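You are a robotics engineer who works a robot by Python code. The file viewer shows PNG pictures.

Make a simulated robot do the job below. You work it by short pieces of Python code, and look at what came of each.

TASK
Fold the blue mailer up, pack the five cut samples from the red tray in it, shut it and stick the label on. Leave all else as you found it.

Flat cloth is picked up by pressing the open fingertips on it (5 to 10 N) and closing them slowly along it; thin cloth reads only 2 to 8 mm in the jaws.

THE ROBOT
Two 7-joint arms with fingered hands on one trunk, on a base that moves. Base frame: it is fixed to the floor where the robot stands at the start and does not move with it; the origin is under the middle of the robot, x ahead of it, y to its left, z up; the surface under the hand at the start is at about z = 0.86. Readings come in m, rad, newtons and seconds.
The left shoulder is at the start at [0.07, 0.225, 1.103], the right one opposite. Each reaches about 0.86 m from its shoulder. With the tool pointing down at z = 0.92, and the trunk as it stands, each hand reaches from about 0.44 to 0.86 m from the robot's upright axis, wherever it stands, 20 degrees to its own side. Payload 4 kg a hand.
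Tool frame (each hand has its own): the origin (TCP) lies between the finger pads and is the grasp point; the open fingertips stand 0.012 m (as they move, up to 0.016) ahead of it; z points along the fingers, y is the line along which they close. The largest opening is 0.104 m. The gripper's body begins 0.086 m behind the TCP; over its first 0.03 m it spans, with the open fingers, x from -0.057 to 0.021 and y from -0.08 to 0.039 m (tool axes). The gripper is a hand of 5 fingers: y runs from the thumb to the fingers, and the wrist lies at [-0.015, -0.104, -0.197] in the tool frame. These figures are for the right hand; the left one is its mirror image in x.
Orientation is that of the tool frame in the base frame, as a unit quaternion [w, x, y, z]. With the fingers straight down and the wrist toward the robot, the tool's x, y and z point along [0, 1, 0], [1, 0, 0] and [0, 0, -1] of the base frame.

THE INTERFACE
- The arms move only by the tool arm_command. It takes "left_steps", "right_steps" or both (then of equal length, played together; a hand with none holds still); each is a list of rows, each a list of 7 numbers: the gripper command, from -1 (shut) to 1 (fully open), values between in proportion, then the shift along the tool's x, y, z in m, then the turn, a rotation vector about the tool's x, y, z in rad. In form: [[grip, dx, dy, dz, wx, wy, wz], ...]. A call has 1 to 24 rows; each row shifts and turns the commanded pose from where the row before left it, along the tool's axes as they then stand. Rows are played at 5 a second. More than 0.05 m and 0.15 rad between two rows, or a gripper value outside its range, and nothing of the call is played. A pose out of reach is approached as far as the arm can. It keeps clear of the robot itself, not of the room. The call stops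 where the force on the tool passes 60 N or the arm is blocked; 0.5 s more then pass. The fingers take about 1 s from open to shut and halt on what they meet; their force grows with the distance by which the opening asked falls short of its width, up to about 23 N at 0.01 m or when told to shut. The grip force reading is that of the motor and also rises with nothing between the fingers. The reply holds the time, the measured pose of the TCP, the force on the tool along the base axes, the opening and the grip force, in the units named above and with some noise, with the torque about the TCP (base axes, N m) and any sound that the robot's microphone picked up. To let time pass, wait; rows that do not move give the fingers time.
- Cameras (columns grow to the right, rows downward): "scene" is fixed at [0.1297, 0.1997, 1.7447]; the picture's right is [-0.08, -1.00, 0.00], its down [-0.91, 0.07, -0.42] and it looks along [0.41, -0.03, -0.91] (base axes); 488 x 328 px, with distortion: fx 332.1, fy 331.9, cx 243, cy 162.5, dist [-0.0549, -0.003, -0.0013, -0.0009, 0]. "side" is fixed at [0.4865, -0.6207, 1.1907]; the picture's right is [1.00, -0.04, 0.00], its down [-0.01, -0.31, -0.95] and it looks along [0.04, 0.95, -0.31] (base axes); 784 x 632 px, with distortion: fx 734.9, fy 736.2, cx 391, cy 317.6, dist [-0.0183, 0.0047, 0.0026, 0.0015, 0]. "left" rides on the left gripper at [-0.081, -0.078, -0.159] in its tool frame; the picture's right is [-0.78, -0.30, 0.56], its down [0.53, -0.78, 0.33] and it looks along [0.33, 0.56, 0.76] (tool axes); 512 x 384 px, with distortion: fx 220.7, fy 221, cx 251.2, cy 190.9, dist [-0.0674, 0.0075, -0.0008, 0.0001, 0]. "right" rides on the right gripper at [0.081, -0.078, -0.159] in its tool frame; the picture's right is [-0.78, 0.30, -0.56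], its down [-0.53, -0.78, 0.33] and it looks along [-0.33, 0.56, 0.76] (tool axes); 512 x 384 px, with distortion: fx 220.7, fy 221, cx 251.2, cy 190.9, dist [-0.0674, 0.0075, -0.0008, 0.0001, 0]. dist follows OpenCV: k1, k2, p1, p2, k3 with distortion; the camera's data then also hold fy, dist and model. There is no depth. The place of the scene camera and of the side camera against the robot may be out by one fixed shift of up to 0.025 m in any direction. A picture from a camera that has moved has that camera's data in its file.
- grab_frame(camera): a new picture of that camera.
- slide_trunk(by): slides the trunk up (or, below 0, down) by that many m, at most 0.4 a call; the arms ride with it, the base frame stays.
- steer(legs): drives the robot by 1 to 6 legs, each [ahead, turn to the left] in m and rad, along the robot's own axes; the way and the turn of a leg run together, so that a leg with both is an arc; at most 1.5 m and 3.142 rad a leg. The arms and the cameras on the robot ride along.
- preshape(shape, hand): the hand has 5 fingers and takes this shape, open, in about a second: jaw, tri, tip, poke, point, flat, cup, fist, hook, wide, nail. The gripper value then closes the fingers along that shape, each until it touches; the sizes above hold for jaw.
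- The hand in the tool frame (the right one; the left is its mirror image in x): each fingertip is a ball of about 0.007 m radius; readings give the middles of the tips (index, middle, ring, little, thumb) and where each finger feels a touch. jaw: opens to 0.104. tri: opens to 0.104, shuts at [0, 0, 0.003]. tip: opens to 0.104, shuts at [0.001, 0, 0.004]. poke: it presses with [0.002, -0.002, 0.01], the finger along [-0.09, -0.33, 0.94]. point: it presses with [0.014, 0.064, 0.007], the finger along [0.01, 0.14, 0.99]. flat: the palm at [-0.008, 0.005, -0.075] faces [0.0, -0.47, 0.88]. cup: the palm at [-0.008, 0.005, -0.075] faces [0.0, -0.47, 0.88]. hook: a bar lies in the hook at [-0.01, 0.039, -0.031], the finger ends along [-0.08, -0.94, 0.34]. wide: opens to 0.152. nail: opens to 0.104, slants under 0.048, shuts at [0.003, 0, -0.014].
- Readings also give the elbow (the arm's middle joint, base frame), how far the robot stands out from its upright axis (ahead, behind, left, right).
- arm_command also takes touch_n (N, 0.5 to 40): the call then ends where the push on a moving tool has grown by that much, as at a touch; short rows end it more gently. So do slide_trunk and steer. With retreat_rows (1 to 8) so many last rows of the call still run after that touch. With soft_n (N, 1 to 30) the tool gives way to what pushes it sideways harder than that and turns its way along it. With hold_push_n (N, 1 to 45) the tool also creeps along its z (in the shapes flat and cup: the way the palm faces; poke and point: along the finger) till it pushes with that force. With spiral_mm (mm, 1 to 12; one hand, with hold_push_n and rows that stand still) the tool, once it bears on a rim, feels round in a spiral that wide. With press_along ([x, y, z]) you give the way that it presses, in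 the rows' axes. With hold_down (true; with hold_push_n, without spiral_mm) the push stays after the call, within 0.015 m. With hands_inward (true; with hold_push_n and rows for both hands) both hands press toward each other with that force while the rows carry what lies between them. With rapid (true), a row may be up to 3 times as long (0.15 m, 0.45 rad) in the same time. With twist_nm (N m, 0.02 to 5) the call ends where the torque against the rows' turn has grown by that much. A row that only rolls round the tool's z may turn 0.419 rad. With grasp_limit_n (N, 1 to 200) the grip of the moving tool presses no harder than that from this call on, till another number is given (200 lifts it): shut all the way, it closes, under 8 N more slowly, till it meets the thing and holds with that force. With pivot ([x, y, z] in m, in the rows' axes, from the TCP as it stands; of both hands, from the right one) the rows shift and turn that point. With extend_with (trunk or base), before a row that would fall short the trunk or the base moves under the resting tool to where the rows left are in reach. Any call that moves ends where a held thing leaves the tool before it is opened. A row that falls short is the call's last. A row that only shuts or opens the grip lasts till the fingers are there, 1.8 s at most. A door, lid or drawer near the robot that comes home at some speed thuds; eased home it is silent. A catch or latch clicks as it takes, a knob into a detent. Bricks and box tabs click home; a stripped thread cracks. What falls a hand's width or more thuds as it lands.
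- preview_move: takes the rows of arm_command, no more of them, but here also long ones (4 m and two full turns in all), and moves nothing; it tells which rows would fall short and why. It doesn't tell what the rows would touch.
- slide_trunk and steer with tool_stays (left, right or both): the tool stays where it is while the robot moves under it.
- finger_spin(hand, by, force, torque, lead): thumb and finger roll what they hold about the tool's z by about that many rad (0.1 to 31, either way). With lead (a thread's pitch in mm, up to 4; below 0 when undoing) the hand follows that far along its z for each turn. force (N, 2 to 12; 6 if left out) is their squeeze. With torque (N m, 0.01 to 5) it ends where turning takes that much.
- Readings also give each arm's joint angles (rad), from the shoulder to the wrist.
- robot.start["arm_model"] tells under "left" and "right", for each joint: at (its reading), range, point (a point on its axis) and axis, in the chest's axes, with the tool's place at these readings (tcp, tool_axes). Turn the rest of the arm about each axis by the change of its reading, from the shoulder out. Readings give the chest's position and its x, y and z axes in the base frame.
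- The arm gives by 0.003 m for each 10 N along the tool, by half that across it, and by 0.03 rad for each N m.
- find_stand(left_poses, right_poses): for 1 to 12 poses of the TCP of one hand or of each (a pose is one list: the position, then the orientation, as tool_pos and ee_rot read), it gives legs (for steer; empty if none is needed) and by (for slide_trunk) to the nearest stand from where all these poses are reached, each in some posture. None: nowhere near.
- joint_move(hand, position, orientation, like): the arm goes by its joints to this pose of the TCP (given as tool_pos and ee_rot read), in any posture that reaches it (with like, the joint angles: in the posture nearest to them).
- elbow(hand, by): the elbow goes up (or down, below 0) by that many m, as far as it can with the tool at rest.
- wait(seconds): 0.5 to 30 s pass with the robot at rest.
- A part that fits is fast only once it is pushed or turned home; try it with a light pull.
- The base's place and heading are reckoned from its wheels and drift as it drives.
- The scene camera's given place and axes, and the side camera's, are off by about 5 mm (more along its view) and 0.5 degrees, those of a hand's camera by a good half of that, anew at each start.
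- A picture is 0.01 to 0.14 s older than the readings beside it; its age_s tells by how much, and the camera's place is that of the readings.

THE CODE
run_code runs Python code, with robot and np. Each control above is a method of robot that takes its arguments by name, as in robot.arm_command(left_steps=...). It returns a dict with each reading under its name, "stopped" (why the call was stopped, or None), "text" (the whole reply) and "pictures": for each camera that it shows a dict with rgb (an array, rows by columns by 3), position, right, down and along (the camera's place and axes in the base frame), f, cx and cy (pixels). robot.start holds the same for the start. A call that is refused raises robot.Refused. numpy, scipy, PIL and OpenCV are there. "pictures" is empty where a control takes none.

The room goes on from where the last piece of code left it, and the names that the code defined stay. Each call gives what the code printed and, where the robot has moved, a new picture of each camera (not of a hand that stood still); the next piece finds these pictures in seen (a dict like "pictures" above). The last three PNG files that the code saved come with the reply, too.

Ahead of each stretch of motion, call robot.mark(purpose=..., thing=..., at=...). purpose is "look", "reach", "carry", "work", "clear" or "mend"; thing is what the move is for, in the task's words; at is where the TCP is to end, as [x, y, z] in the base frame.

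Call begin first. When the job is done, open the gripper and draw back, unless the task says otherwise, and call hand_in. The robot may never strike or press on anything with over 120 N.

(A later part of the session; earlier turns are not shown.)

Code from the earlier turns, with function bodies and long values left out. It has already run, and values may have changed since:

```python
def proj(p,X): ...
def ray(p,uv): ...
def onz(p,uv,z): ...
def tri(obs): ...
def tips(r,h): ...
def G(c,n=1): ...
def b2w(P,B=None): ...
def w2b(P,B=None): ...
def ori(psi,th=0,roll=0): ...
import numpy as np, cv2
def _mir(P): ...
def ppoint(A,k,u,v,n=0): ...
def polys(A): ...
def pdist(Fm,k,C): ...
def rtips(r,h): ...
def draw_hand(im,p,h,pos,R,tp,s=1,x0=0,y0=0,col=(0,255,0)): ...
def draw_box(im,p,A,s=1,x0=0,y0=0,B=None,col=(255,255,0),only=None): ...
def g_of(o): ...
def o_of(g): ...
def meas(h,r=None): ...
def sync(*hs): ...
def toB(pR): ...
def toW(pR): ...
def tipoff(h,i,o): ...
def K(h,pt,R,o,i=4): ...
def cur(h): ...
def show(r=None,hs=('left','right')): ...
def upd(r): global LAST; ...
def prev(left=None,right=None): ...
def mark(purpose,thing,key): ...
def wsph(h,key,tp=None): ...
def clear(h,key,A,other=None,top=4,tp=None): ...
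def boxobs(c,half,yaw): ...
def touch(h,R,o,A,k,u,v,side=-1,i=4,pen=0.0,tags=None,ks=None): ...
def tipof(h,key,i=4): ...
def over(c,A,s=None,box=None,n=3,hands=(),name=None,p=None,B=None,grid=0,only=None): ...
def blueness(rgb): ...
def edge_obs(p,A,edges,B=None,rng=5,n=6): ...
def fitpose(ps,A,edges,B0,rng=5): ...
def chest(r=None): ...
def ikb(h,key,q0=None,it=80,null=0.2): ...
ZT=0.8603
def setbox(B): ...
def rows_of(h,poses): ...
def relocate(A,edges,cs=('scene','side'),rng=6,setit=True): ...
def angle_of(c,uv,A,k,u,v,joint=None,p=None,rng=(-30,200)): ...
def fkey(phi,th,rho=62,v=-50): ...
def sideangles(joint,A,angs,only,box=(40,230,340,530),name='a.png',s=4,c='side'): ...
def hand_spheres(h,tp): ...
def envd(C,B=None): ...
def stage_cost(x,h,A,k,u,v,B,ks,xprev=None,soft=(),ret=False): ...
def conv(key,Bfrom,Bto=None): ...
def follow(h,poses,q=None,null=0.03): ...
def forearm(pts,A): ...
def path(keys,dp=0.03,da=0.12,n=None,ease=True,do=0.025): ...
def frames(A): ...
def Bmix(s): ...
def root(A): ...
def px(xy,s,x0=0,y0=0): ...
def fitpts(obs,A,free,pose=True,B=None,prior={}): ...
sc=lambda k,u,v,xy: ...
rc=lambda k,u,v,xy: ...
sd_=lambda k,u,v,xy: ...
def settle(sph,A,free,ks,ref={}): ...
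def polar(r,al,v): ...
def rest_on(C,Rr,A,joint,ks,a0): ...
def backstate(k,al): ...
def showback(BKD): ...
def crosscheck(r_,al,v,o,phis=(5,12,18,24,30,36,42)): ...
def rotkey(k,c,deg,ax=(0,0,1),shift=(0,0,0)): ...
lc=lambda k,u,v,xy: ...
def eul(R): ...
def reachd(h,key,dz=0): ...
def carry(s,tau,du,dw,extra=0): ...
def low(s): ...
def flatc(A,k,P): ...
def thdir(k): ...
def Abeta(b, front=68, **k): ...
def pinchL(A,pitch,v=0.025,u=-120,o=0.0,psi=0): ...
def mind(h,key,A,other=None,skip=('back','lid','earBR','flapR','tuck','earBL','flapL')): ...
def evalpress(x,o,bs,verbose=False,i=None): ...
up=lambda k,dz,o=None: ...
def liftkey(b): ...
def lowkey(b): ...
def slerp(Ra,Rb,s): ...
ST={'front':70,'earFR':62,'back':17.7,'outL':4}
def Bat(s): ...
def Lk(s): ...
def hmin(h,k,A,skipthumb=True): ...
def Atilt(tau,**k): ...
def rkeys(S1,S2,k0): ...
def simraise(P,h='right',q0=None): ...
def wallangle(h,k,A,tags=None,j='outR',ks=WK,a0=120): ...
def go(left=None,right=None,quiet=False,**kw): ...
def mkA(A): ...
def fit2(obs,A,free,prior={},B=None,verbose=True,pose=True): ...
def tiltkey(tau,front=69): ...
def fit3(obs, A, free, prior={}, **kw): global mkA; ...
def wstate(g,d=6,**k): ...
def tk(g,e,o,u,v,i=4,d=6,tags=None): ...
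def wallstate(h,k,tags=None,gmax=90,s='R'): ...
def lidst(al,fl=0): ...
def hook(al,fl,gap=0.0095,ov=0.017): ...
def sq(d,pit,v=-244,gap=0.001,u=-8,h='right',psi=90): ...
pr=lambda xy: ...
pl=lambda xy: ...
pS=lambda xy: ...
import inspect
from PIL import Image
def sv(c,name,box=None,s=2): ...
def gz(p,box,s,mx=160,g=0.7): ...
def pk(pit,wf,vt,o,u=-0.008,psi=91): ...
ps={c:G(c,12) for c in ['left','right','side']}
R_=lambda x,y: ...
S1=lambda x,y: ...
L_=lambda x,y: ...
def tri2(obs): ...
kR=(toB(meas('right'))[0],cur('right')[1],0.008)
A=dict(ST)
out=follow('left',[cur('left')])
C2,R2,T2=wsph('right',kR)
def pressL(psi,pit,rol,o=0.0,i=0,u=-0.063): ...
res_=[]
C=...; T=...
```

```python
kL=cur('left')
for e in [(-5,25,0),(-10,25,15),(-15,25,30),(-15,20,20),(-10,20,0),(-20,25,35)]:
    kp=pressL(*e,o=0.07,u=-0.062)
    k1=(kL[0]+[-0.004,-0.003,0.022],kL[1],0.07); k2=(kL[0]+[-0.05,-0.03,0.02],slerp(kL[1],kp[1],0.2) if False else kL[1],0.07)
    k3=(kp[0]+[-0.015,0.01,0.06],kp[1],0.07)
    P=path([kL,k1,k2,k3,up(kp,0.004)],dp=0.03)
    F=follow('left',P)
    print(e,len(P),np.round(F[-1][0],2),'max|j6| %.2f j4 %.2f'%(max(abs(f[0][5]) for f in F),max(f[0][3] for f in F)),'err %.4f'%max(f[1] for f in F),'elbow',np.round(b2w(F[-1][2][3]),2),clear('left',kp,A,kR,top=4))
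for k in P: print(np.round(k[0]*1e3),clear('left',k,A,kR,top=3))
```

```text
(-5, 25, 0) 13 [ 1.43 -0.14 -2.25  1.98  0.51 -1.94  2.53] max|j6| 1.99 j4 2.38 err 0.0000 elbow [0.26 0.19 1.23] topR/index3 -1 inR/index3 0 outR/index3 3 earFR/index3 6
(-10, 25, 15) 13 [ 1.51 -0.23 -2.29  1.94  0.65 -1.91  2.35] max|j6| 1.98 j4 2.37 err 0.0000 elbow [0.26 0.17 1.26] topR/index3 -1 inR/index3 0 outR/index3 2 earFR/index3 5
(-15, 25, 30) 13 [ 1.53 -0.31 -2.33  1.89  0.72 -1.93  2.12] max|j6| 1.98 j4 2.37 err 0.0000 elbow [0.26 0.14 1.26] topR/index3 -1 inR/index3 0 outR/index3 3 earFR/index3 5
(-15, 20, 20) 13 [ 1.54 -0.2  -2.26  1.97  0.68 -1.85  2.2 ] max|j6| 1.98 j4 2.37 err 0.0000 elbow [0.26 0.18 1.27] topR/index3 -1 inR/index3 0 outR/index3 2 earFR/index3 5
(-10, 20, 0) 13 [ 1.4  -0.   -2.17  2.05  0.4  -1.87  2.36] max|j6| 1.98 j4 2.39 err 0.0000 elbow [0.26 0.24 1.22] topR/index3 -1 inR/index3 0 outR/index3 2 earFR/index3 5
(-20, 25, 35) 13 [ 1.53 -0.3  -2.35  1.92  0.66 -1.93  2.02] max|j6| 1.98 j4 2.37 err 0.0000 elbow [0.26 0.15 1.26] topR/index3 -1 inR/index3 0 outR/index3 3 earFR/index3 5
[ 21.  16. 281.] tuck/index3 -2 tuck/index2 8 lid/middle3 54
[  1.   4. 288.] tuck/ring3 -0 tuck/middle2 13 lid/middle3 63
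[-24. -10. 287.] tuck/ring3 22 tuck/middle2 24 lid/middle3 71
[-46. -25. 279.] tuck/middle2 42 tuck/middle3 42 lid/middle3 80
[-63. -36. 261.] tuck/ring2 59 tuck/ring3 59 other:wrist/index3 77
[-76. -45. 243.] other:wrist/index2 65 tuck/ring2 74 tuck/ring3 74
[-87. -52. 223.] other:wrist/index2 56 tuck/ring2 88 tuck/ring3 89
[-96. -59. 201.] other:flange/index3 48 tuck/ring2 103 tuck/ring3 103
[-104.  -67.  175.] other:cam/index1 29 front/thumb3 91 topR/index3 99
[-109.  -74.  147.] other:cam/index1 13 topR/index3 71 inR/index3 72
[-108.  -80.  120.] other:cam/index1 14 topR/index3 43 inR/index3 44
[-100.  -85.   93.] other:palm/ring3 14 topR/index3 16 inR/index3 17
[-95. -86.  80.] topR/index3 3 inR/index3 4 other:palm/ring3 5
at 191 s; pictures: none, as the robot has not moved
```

```python
def dother(h,k,ko):
    C,Rr,T=wsph(h,k); C2,R2,T2=wsph('left' if h=='right' else 'right',ko)
    d=np.linalg.norm(C[:,None]-C2[None],axis=2)-Rr[:,None]-R2[None]; i,j=np.unravel_index(d.argmin(),d.shape); return d[i,j],T[i]+'-'+T2[j]
res_=[]
for psi in (-40,-30,-20,-10):
  for pit in (15,30,45):
   for rol in (-30,-15,0,15,30):
    kp=pressL(psi,pit,rol,o=0.07,u=-0.065)
    d,nm=dother('left',kp,kR)
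    if d<0.005: continue
    P=path([kL,(kL[0]+[-0.05,-0.03,0.02],kL[1],0.07),(kp[0]+[-0.015,0.02,0.06],kp[1],0.07),kp],dp=0.04,da=0.2)
    F=follow('left',P)
    print((psi,pit,rol),round(d*1e3),nm,np.round(F[-1][0],2),'elbow',np.round(b2w(F[-1][2][3]),2),'e %.3f'%F[-1][1])
```

```text
(-30, 15, 30) 5 ring3-palm [ 1.51 -0.11 -2.24  2.03  0.55 -1.82  1.86] elbow [0.27 0.21 1.26] e 0.000
(-30, 30, 15) 6 ring3-palm [ 1.14  0.23 -2.12  2.11 -0.23 -1.81  1.7 ] elbow [0.22 0.31 1.14] e 0.000
(-30, 45, -30) 5 ring2-index1 [ 0.66  0.5  -1.84  1.97 -0.96 -1.37  2.3 ] elbow [0.1  0.38 1.05] e 0.000
(-30, 45, -15) 5 little3-index1 [ 0.75  0.46 -1.92  1.99 -0.88 -1.48  2.05] elbow [0.13 0.37 1.06] e 0.000
(-30, 45, 15) 5 ring3-palm [ 0.86  0.36 -2.03  2.   -0.77 -1.68  1.57] elbow [0.16 0.35 1.08] e 0.000
(-20, 15, 15) 6 ring2-palm [ 1.47 -0.03 -2.16  2.04  0.53 -1.8   2.07] elbow [0.27 0.23 1.24] e 0.000
(-20, 15, 30) 9 ring2-palm [ 1.57 -0.24 -2.25  1.92  0.78 -1.83  2.02] elbow [0.26 0.16 1.28] e 0.000
(-20, 30, -30) 7 ring2-index1 [ 0.76  0.48 -1.82  2.1  -0.61 -1.46  2.19] elbow [0.13 0.38 1.07] e 0.000
(-20, 30, -15) 7 ring2-palm [ 0.9   0.37 -1.93  2.11 -0.45 -1.67  2.02] elbow [0.17 0.35 1.09] e 0.000
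(-20, 30, 0) 8 ring3-index1 [ 1.21  0.13 -2.2   2.08 -0.08 -1.89  2.13] elbow [0.24 0.28 1.16] e 0.000
(-20, 30, 15) 9 ring3-palm [ 1.44 -0.15 -2.38  2.02  0.33 -1.94  2.26] elbow [0.26 0.19 1.23] e 0.000
(-20, 30, 30) 9 ring3-palm [ 1.49 -0.29 -2.41  1.95  0.53 -1.97  2.12] elbow [0.26 0.15 1.25] e 0.000
(-20, 45, -30) 11 ring3-index1 [ 0.63  0.37 -1.83  1.92 -0.92 -1.6   2.26] elbow [0.11 0.34 1.03] e 0.000
(-20, 45, -15) 9 ring3-index1 [ 0.66  0.35 -1.85  1.93 -0.87 -1.66  1.99] elbow [0.12 0.34 1.04] e 0.000
(-20, 45, 0) 8 ring3-index1 [ 1.26 -0.1  -2.49  1.94 -0.09 -1.99  2.43] elbow [0.25 0.21 1.18] e 0.050
(-20, 45, 15) 8 ring3-palm [ 1.35 -0.24 -2.55  1.93  0.15 -1.99  2.35] elbow [0.25 0.17 1.21] e 0.065
(-20, 45, 30) 9 ring3-palm [ 1.4  -0.33 -2.55  1.91  0.29 -1.99  2.19] elbow [0.25 0.14 1.22] e 0.079
(-10, 15, -30) 8 middle2-palm [ 0.87  0.46 -1.77  2.18 -0.25 -1.52  2.19] elbow [0.15 0.37 1.09] e 0.000
(-10, 15, -15) 9 ring2-palm [ 1.11  0.28 -1.93  2.15  0.05 -1.74  2.2 ] elbow [0.22 0.33 1.14] e 0.000
(-10, 15, 0) 10 ring2-palm [ 1.39  0.04 -2.1   2.06  0.45 -1.82  2.3 ] elbow [0.26 0.25 1.22] e 0.000
(-10, 15, 15) 11 ring2-palm [ 1.54 -0.17 -2.19  1.94  0.77 -1.8   2.26] elbow [0.27 0.19 1.27] e 0.000
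(-10, 15, 30) 12 ring2-palm [ 1.58 -0.32 -2.23  1.79  0.97 -1.84  2.1 ] elbow [0.26 0.14 1.28] e 0.000
(-10, 30, -30) 13 ring2-index1 [ 0.76  0.34 -1.84  2.04 -0.57 -1.71  2.25] elbow [0.14 0.34 1.06] e 0.000
(-10, 30, -15) 14 ring2-index1 [ 1.29 -0.01 -2.3   2.03  0.08 -1.96  2.61] elbow [0.25 0.24 1.19] e 0.000
(-10, 30, 0) 13 ring3-index1 [ 1.41 -0.17 -2.35  1.99  0.39 -1.97  2.55] elbow [0.26 0.19 1.23] e 0.000
(-10, 30, 15) 13 ring3-index1 [ 1.47 -0.28 -2.36  1.92  0.6  -1.97  2.4 ] elbow [0.26 0.15 1.25] e 0.000
(-10, 30, 30) 14 ring3-palm [ 1.49 -0.37 -2.38  1.83  0.74 -1.99  2.19] elbow [0.25 0.12 1.25] e 0.001
(-10, 45, -30) 15 ring3-index1 [ 0.57  0.25 -1.78  1.83 -0.92 -1.76  2.22] elbow [0.1  0.3  1.01] e 0.000
(-10, 45, -15) 13 ring3-index1 [ 1.34 -0.34 -2.55  1.85  0.33 -1.99  2.98] elbow [0.24 0.14 1.2 ] e 0.080
(-10, 45, 0) 13 ring3-index1 [ 1.39 -0.38 -2.55  1.84  0.47 -1.99  2.8 ] elbow [0.24 0.12 1.22] e 0.067
(-10, 45, 15) 13 ring3-palm [ 1.4  -0.38 -2.55  1.82  0.53 -1.99  2.55] elbow [0.25 0.12 1.22] e 0.061
(-10, 45, 30) 14 ring3-palm [ 1.41 -0.38 -2.55  1.8   0.57 -1.99  2.29] elbow [0.25 0.12 1.22] e 0.068
at 191 s; pictures: none, as the robot has not moved
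```

```python
kp=pressL(-13,25,-20,o=0.07,u=-0.060)
k1=(kL[0]+[-0.002,0.0,0.018],kL[1],0.07); k2=(kL[0]+[-0.05,-0.015,0.018],ori(-13,13,-5),0.07)
k3=(kp[0]+[-0.012,0.028,0.085],ori(-13,22,-17),0.07); k4=(kp[0]+[-0.003,0.004,0.022],kp[1],0.07)
P=path([kL,k1,k2,k3,k4,up(kp,0.007)],dp=0.03)
F=follow('left',P)
for k,f in zip(P,F): print(np.round(k[0]*1e3),clear('left',k,A,None,top=3),'other %.0f %s'%(dother('left',k,kR)[0]*1e3,dother('left',k,kR)[1]),np.round(f[0],2))
print(clear('left',kp,A,kR,top=9))
prev(left=P)
```

```text
[ 21.  17. 281.] tuck/index3 -2 tuck/index2 8 lid/middle3 54 other 143 index3-wrist [ 1.09  0.61 -0.98  2.3   0.54 -1.92  1.23]
[ -3.  11. 285.] tuck/ring3 1 tuck/middle2 9 lid/middle3 60 other 133 index3-wrist [ 1.13  0.61 -1.02  2.37  0.58 -1.93  1.33]
[-29.   1. 285.] tuck/ring3 26 tuck/middle2 27 lid/middle3 71 other 120 index3-wrist [ 1.17  0.6  -1.08  2.44  0.59 -1.94  1.45]
[-52. -12. 276.] tuck/ring2 46 tuck/ring3 46 lid/ring3 79 other 105 index3-wrist [ 1.19  0.57 -1.18  2.49  0.53 -1.96  1.58]
[-69. -24. 258.] tuck/ring2 63 tuck/ring3 64 lid/ring3 84 other 91 index3-wrist [ 1.19  0.53 -1.31  2.49  0.44 -1.96  1.69]
[-84. -36. 237.] tuck/middle2 80 tuck/ring3 81 lid/ring3 92 other 81 index3-wrist [ 1.18  0.49 -1.43  2.49  0.32 -1.96  1.78]
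[-95. -47. 215.] tuck/middle1 95 tuck/ring3 96 lid/ring2 100 other 67 index3-flange [ 1.14  0.45 -1.55  2.49  0.18 -1.96  1.85]
[-104.  -58.  191.] tuck/middle1 107 lid/ring2 109 front/thumb3 109 other 55 index3-flange [ 1.09  0.42 -1.64  2.48  0.05 -1.95  1.9 ]
[-110.  -69.  166.] front/thumb3 91 topR/middle3 97 inR/middle3 97 other 47 index3-flange [ 1.03  0.39 -1.7   2.42 -0.08 -1.92  1.93]
[-110.  -81.  141.] front/ring3 69 topR/middle3 70 inR/middle3 71 other 33 index3-palm [ 0.95  0.38 -1.74  2.34 -0.2  -1.86  1.95]
[-106.  -91.  115.] topR/middle3 44 inR/middle3 44 front/ring3 46 other 18 ring3-palm [ 0.88  0.38 -1.76  2.26 -0.31 -1.79  1.97]
[-101. -100.   89.] topR/middle3 17 inR/middle3 17 outR/middle3 23 other 9 middle2-palm [ 0.82  0.38 -1.76  2.17 -0.38 -1.71  1.99]
[ -98. -103.   76.] inR/middle3 5 topR/index3 6 outR/index3 10 other 5 ring2-palm [ 0.78  0.38 -1.74  2.12 -0.41 -1.67  1.98]
topR/index3 -1 inR/index3 0 outR/index3 3 other:index1/ring2 5 earFR/index3 5 topR/index2 15 inR/index2 16 front/index3 17 outR/index2 19
left hand would fall short: row 6 (row 6: joint 4 at its end (1 is at the shoulder); short by 0.028 m and 0.035 rad; another posture of the arm reaches the last pose; with extend_with the robot looks for a place from which the rows are in reach)
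left fingertips at the last pose, as now bent (base frame): [[0.341, 0.012, 0.953], [0.338, 0.028, 0.947], [0.334, 0.044, 0.945], [0.328, 0.062, 0.952], [0.265, -0.005, 0.918]]
at 191 s; pictures: scene, side
```

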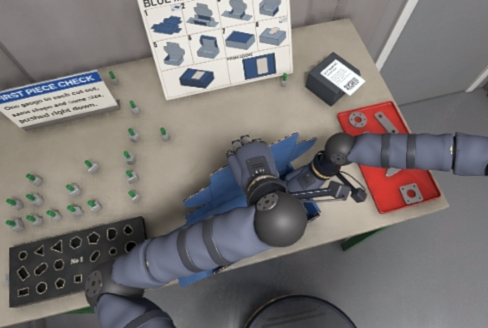

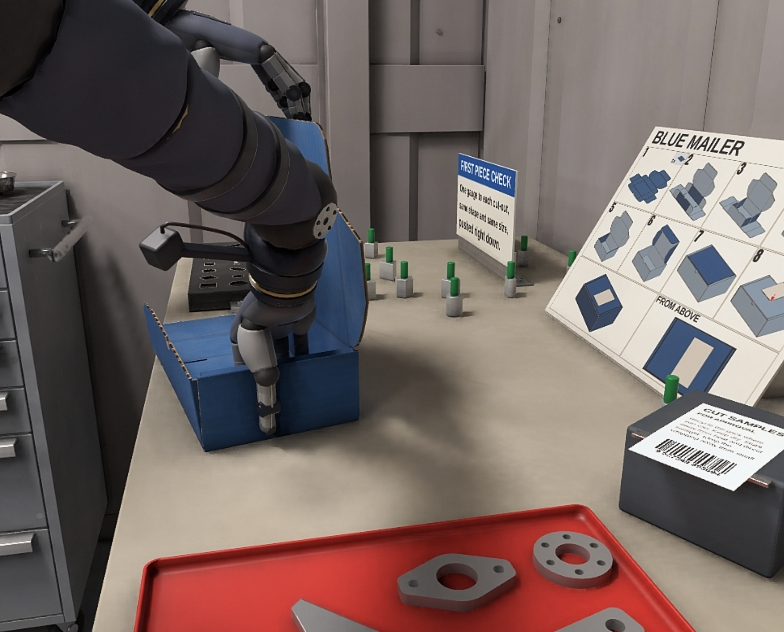

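```python
kp=pressL(-11,25,-18,o=0.07,u=-0.064)
k1=(kL[0]+[0.001,0.0,0.014],kL[1],0.07);k1b=(kL[0]+[-0.012,-0.004,0.024],kL[1],0.07); k2=(kL[0]+[-0.040,-0.020,0.012],ori(-16,10,-3),0.07)
k2b=(np.array([-0.062,-0.035,0.215]),ori(-18,10,-10),0.07)
k3=(kp[0]+[0.002,0.022,0.068],ori(-14,18,-16),0.07); k4=(kp[0]+[-0.002,0.003,0.022],kp[1],0.07)
P=path([kL,k1,k1b,k2,k2b,k3,k4,up(kp,0.006)],dp=0.026)
F=follow('left',P)
for k,f in zip(P,F): print(np.round(k[0]*1e3),clear('left',k,A,None,top=2),'other %.0f %s'%(dother('left',k,kR)[0]*1e3,dother('left',k,kR)[1]),np.round(f[0],2))
print(clear('left',kp,A,kR,top=9))
print(robot.preview_move(left_steps=rows_of('left',P))['text'])
```

```text
[ 23.  17. 279.] tuck/index3 0 tuck/index2 8 other 144 index3-wrist [ 1.09  0.61 -0.98  2.3   0.53 -1.91  1.22]
[  6.  11. 290.] tuck/middle3 -2 tuck/middle2 14 other 136 index3-wrist [ 1.17  0.6  -1.03  2.33  0.59 -1.95  1.3 ]
[-14.  -0. 281.] tuck/ring3 10 tuck/middle2 11 other 117 index3-wrist [ 1.18  0.61 -1.07  2.37  0.65 -1.89  1.35]
[-30. -11. 267.] tuck/ring2 21 tuck/ring3 21 other 99 index3-wrist [ 1.18  0.61 -1.13  2.39  0.65 -1.84  1.43]
[-43. -20. 248.] tuck/ring2 33 tuck/little3 35 other 86 index3-flange [ 1.16  0.62 -1.19  2.42  0.61 -1.79  1.5 ]
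[-55. -28. 228.] tuck/middle1 46 tuck/little3 49 other 70 index3-flange [ 1.13  0.62 -1.27  2.43  0.53 -1.75  1.55]
[-65. -38. 209.] tuck/middle1 60 tuck/little3 63 other 56 index3-flange [ 1.1   0.6  -1.35  2.44  0.42 -1.73  1.61]
[-77. -50. 191.] tuck/middle1 75 lid/ring2 77 other 43 index3-flange [ 1.07  0.55 -1.43  2.43  0.3  -1.74  1.67]
[-88. -61. 172.] front/thumb3 89 tuck/middle1 89 other 36 index3-flange [ 1.02  0.5  -1.51  2.41  0.16 -1.76  1.74]
[-96. -73. 153.] front/thumb3 76 topR/middle3 79 other 27 index3-palm [ 0.96  0.45 -1.57  2.38  0.01 -1.78  1.79]
[-101.  -84.  132.] topR/middle3 57 inR/middle3 58 other 19 middle3-palm [ 0.89  0.42 -1.63  2.32 -0.13 -1.77  1.84]
[-104.  -94.  110.] topR/middle3 37 inR/middle3 37 other 14 ring3-palm [ 0.81  0.37 -1.68  2.23 -0.31 -1.79  1.88]
[-104. -102.   87.] topR/middle3 15 inR/middle3 15 other 12 middle2-palm [ 0.74  0.34 -1.69  2.14 -0.42 -1.75  1.9 ]
[-103. -104.   75.] topR/index3 5 inR/middle3 6 other 10 ring2-palm [ 0.7   0.34 -1.67  2.11 -0.45 -1.71  1.89]
topR/index3 -1 inR/index3 0 outR/index3 3 earFR/index3 5 other:index1/ring2 10 front/index3 13 topR/index2 15 inR/index2 16 outR/index2 19
every row is in reach
left fingertips at the last pose, as now bent (base frame): [[0.337, 0.011, 0.952], [0.334, 0.027, 0.947], [0.329, 0.042, 0.945], [0.322, 0.061, 0.952], [0.262, -0.008, 0.917]]
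at 191 s; pictures: scene, side
```

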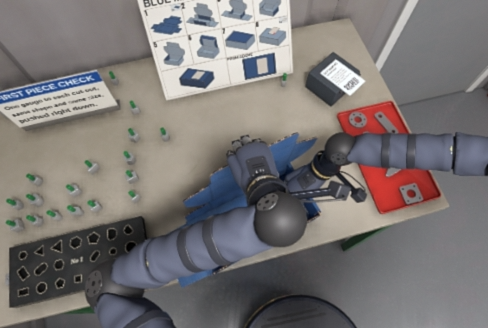

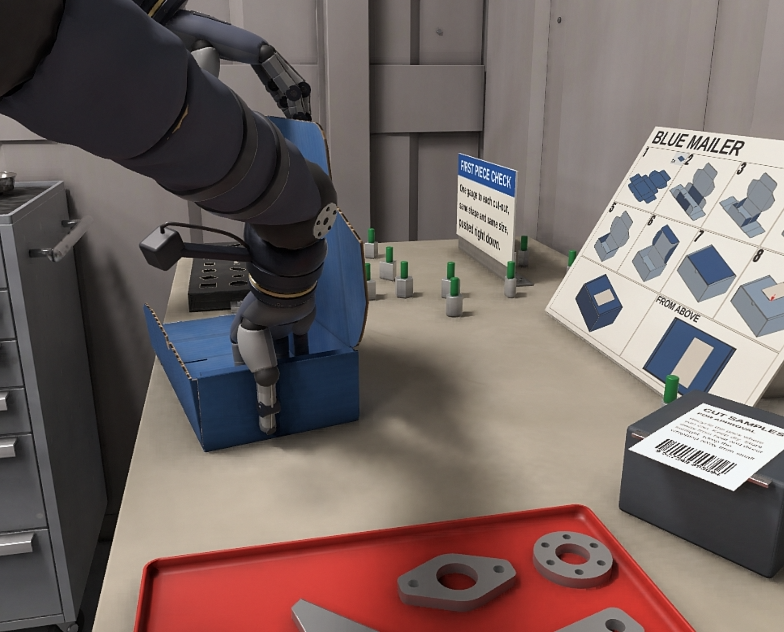

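```python
kp=(kp[0]+[0,-0.0005,0],kp[1],kp[2])
k1=(kL[0]+[0.002,0.0,0.020],kL[1],0.07);k1b=(kL[0]+[-0.014,-0.004,0.033],kL[1],0.07); k2=(kL[0]+[-0.042,-0.020,0.018],ori(-16,10,-3),0.07)
P=path([kL,k1,k1b,k2,k2b,k3,k4,up(kp,0.006)],dp=0.026)
print([clear('left',k,A,None,top=1) for k in P[:4]])
mark('reach','top of the right wall of the blue mailer',kp)
r=go(left=P)
print(np.round(w2b(tips(r,'left'))*1e3,1))
```

```text
['tuck/index3 1', 'tuck/middle3 6', 'tuck/ring3 8', 'tuck/ring2 20']
t 194.1 stopped: None
left tcp [-101.5 -103.3   76. ] err [1.  1.  1.4] rot err 0.005 F [0.4 0.4 0.4] open 0.0699 ff 0.0 
    thumb [-139.4 -102.1   56.8] index [ -63.5 -111.9   91.5] q [ 0.64  0.35 -1.61  2.12 -0.48 -1.69  1.82] elbow [0.12 0.34 1.03]
   | right_touch: [[0.006, 0.0091, 0.0054], [-0.0101, 0.0082, 0.0041], -, -, [0.0013, -0.0015, 0.0001]]
   | left joints allow a turn about the tool's z of: [3.665, -1.047]
[[ -63.5 -111.9   91.5]
 [ -59.3  -97.2   86. ]
 [ -58.6  -79.7   85.2]
 [ -57.5  -60.4   91.2]
 [-139.4 -102.1   56.8]]
at 194 s; pictures: scene, left, side
```

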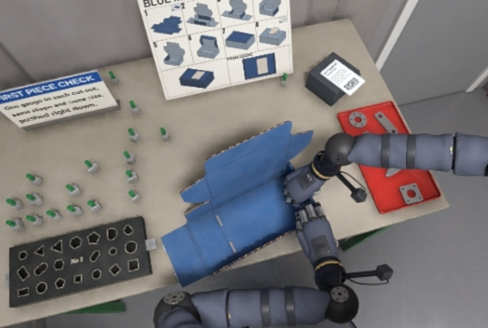

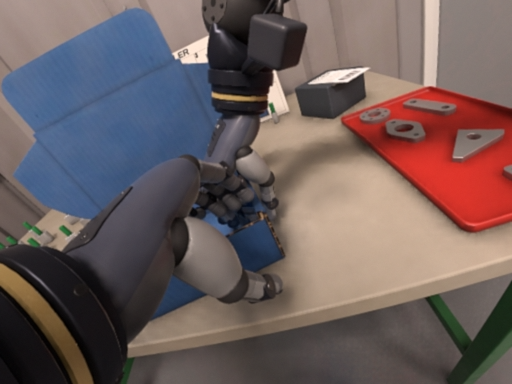

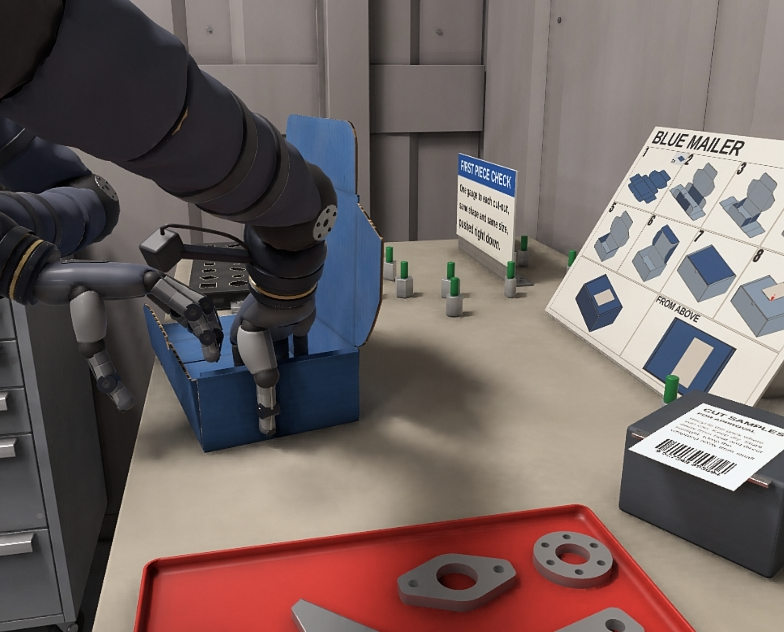

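```python
k0=cur('left'); k1=(k0[0]+[0,-0.0015,-0.007],k0[1],k0[2])
mark('work','top of the right wall of the blue mailer',k1)
pa=[float(x) for x in k0[1].T@np.array([0,0,-1.])]
r=go(left=[k1]*8,hold_push_n=16,press_along=pa)
print(np.round(w2b(tips(r,'left'))*1e3,1), r['left_fingertips'])
old=ps; ps={c:G(c,6) for c in ['left','right','side']}
Image.fromarray(np.hstack([gz(old['side'],(180,335,370,460),4),gz(ps['side'],(180,335,370,460),4)])).save('c.png')
Image.fromarray(np.hstack([gz(old['right'],(165,140,275,240),7),gz(ps['right'],(165,140,275,240),7)])).save('b.png')
```

```text
t 196.2 stopped: None
left tcp [-103.4 -104.7   63.9] err [-0.8  1.1  8.8] rot err 0.030 F [-2.3  2.  17. ] open 0.072 ff 0.0 
    thumb [-140.6 -103.9   43.5] index [ -61.9 -113.4   81.8] q [ 0.61  0.35 -1.63  2.07 -0.55 -1.66  1.86] elbow [0.11 0.34 1.03]
   | left_mean force: [-4.62, 0.46, 13.79]
   | left_touch: [[-0.0039, 0.0472, 0.0104], -, -, -, -]
   | right_mean force: [1.95, 0.67, 0.77]
   | right_touch: [[0.0054, 0.0075, 0.0054], [-0.0118, 0.0082, 0.0036], -, -, [0.0015, -0.0016, 0.0005]]
   | left joints allow a turn about the tool's z of: [3.665, -1.047]
   | heard: click, click
[[ -61.9 -113.4   81.8]
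 [ -61.5  -98.4   75.1]
 [ -60.8  -80.9   74.2]
 [ -59.9  -61.5   79.9]
 [-140.6 -103.9   43.5]] [[-0.0059, 0.0455, 0.004], [0.0103, 0.0424, 0.0043], [0.027, 0.0419, -0.001], [0.0434, 0.0444, -0.0126], [0.0002, -0.0424, 0.0026]]
at 196 s; pictures: scene, left, side, c.png, b.png
```

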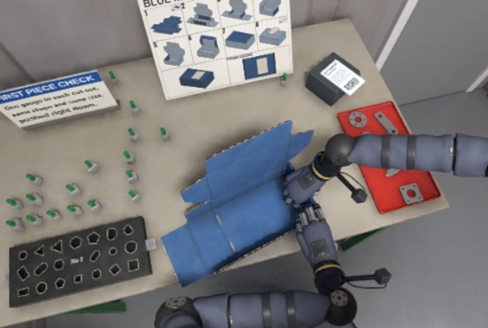

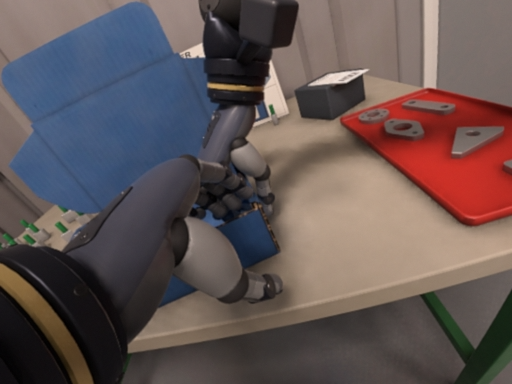

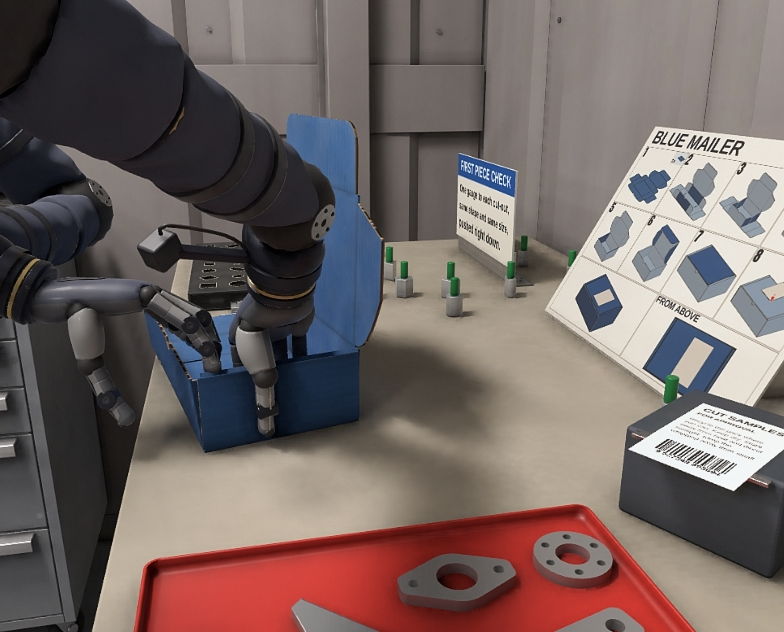

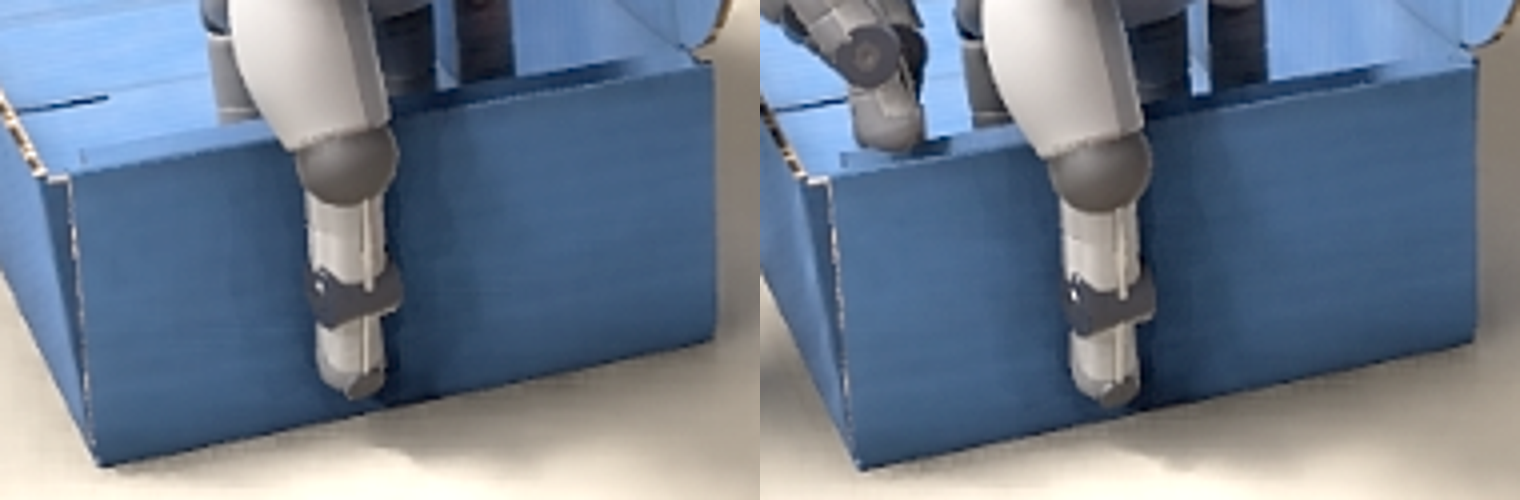

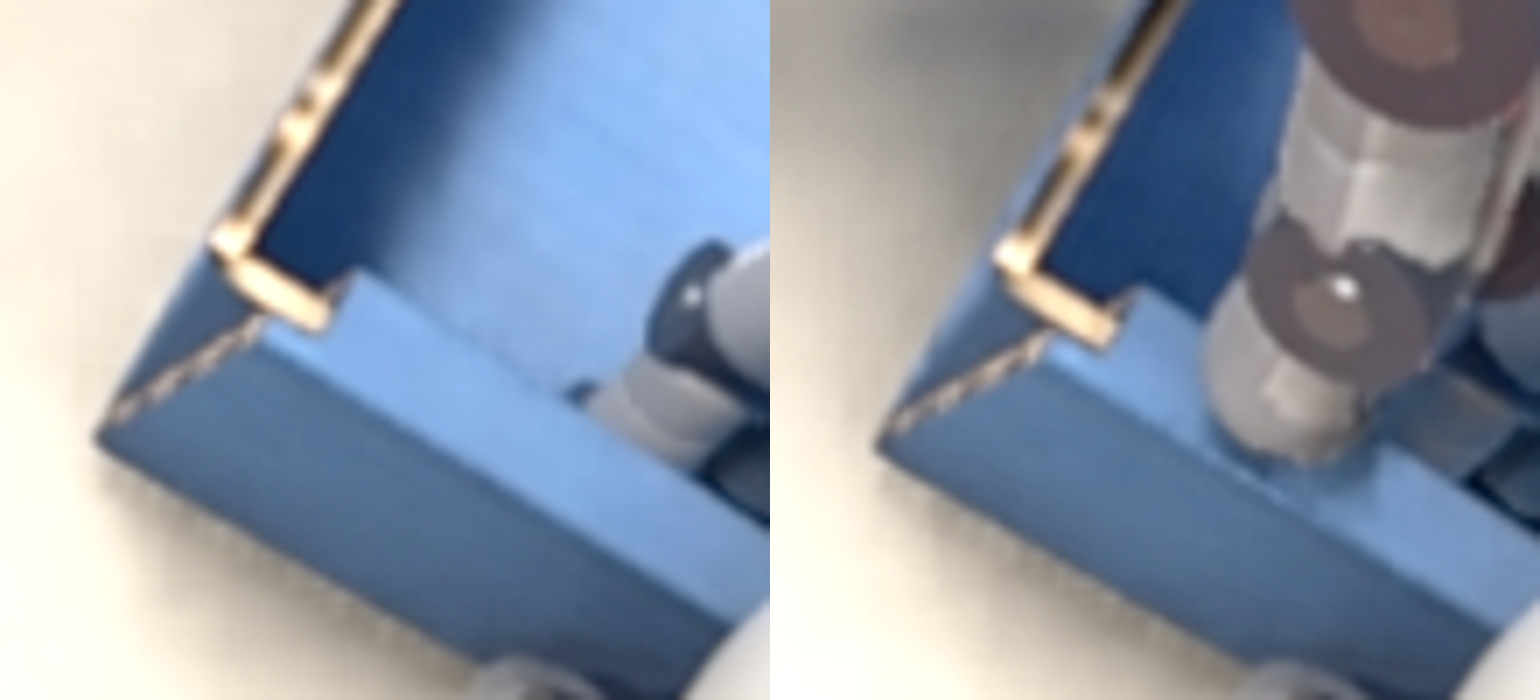

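```python
ST.update({'front':86,'back':86,'lid':6,'outR':90,'topR':90,'inR':90}); A=dict(ST)
ps={c:G(c,6) for c in ['scene','side','left','right']}
over('scene',A,s=5,box=(130,90,350,300),name='a.png',p=ps['scene'])
over('side',A,s=3,box=(100,100,420,470),name='b.png',p=ps['side'])
over('right',A,s=2.2,name='c.png',p=ps['right'])
```

```text
at 196 s; pictures: a.png, b.png, c.png
```

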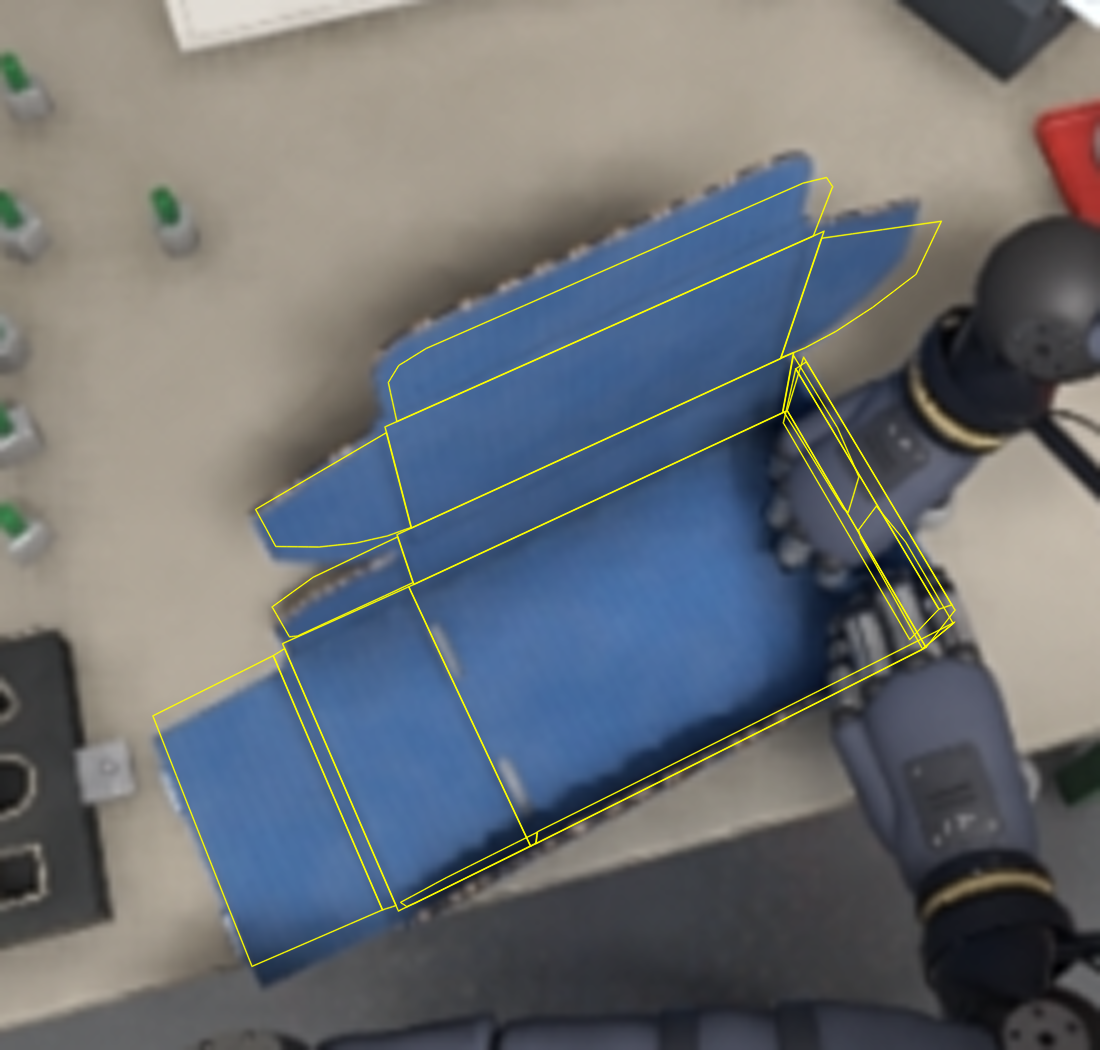

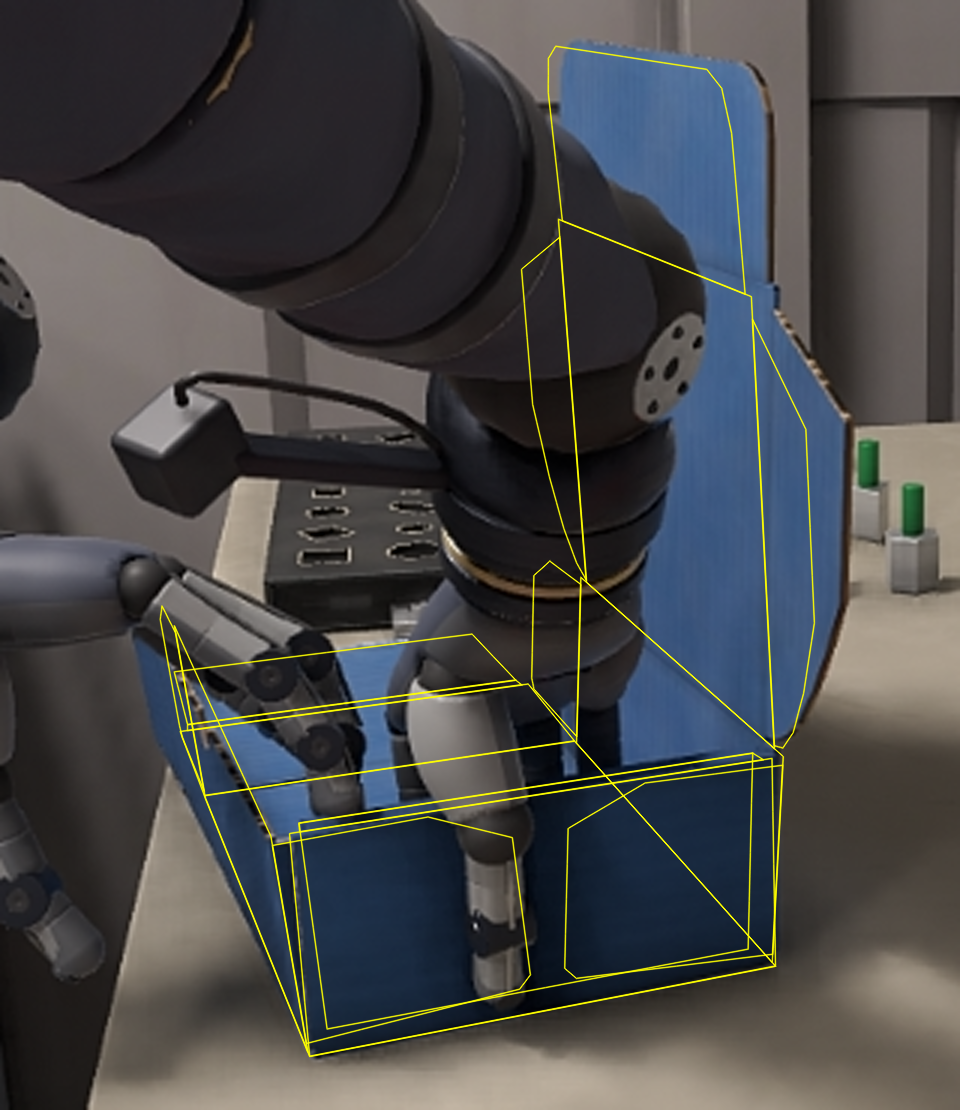

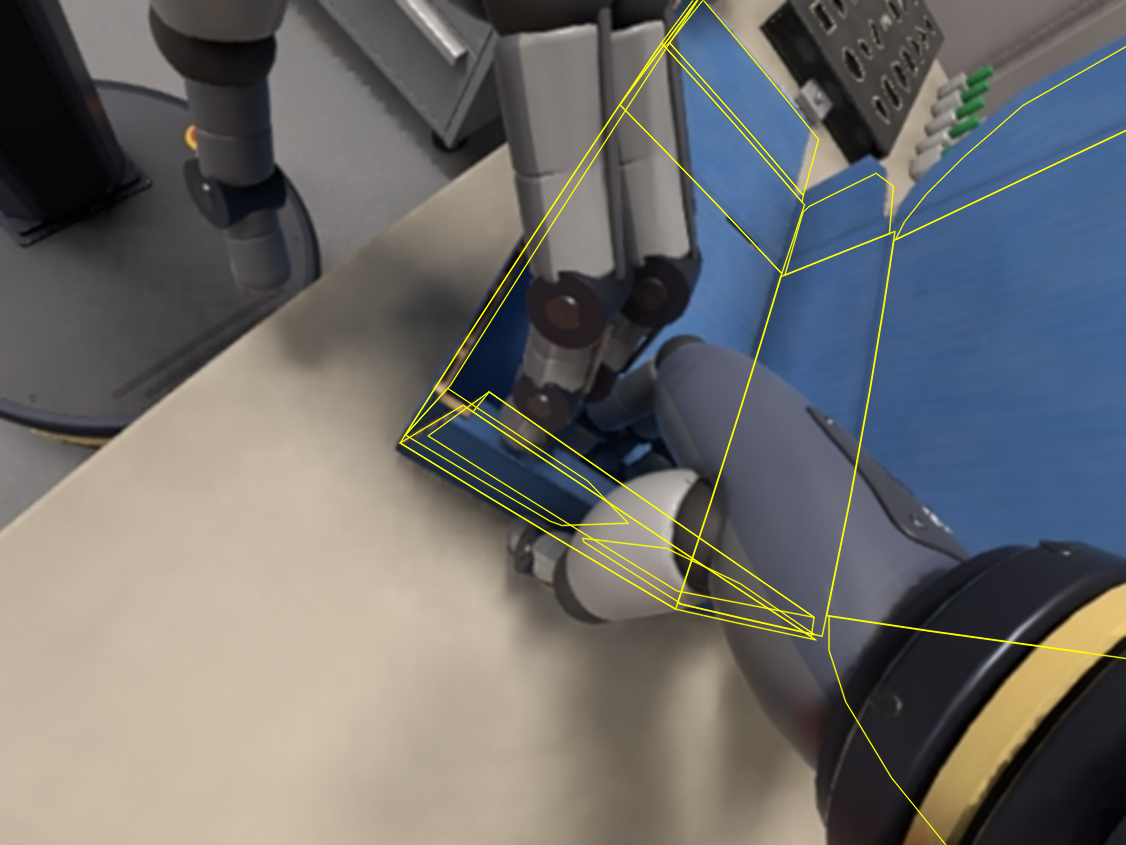

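```python
S=lambda k,u,v,xy:(ps['scene'],k,u,v,px(xy,5,130,90)); D=lambda k,u,v,xy:(ps['side'],k,u,v,px(xy,3,100,100))
obs=[S('inL',70,268.5,(157,738)),S('inL',-70,268.5,(263,987)),S('base',40,111.5,(447,650)),S('base',-40,111.5,(514,785)),S('flapL',271,171,(253,520)),S('flapL',213,171,(275,560)),S('flapR',271,-171,(917,203)),S('tuck',366,-84,(790,153)),S('tuck',366,84,(413,325)),S('earBL',132,187,(276,622)),
     D('base',-77,-118,(310,1057)),D('base',77,-118,(777,962)),D('flapR',271,-171,(850,415)),D('flapR',213,-171,(850,600)),D('tuck',348,-101.5,(770,110)),D('lid',299,-107,(777,288)),D('front',-150,-115,(276,843))]
A2,B2=fit2(obs,{**A,'earBL':0,'flapL':0},['back','lid','tuck','flapL','flapR','front','outL','earBL'],prior={'back':(86,1.5),'outL':(2,2),'earBL':(0,3)})
```

```text
{'back': 85.9, 'lid': 2.8, 'tuck': -0.0, 'flapL': 2.8, 'flapR': 3.1, 'front': 86.0, 'outL': 1.5, 'earBL': 0.2} o [0.3539 0.1373 0.8603] yaw 23.11 res [-0.2 -0.4  0.1 -0.5  0.5  0.3  0.7 -0.1 -0.1 -0.3  0.2  0.3  0.6 -1.3 -2.3  0.7 -0.9  1.  -0.6  0.2  1.4  0.4 -0.6 -0.1  0.6  2.1 -0.6  4.7  0.2  6.7 -0.2  1.6 -0.2
 -1.7 -0.1 -0.3  0.1]
at 196 s; pictures: none, as the robot has not moved
```

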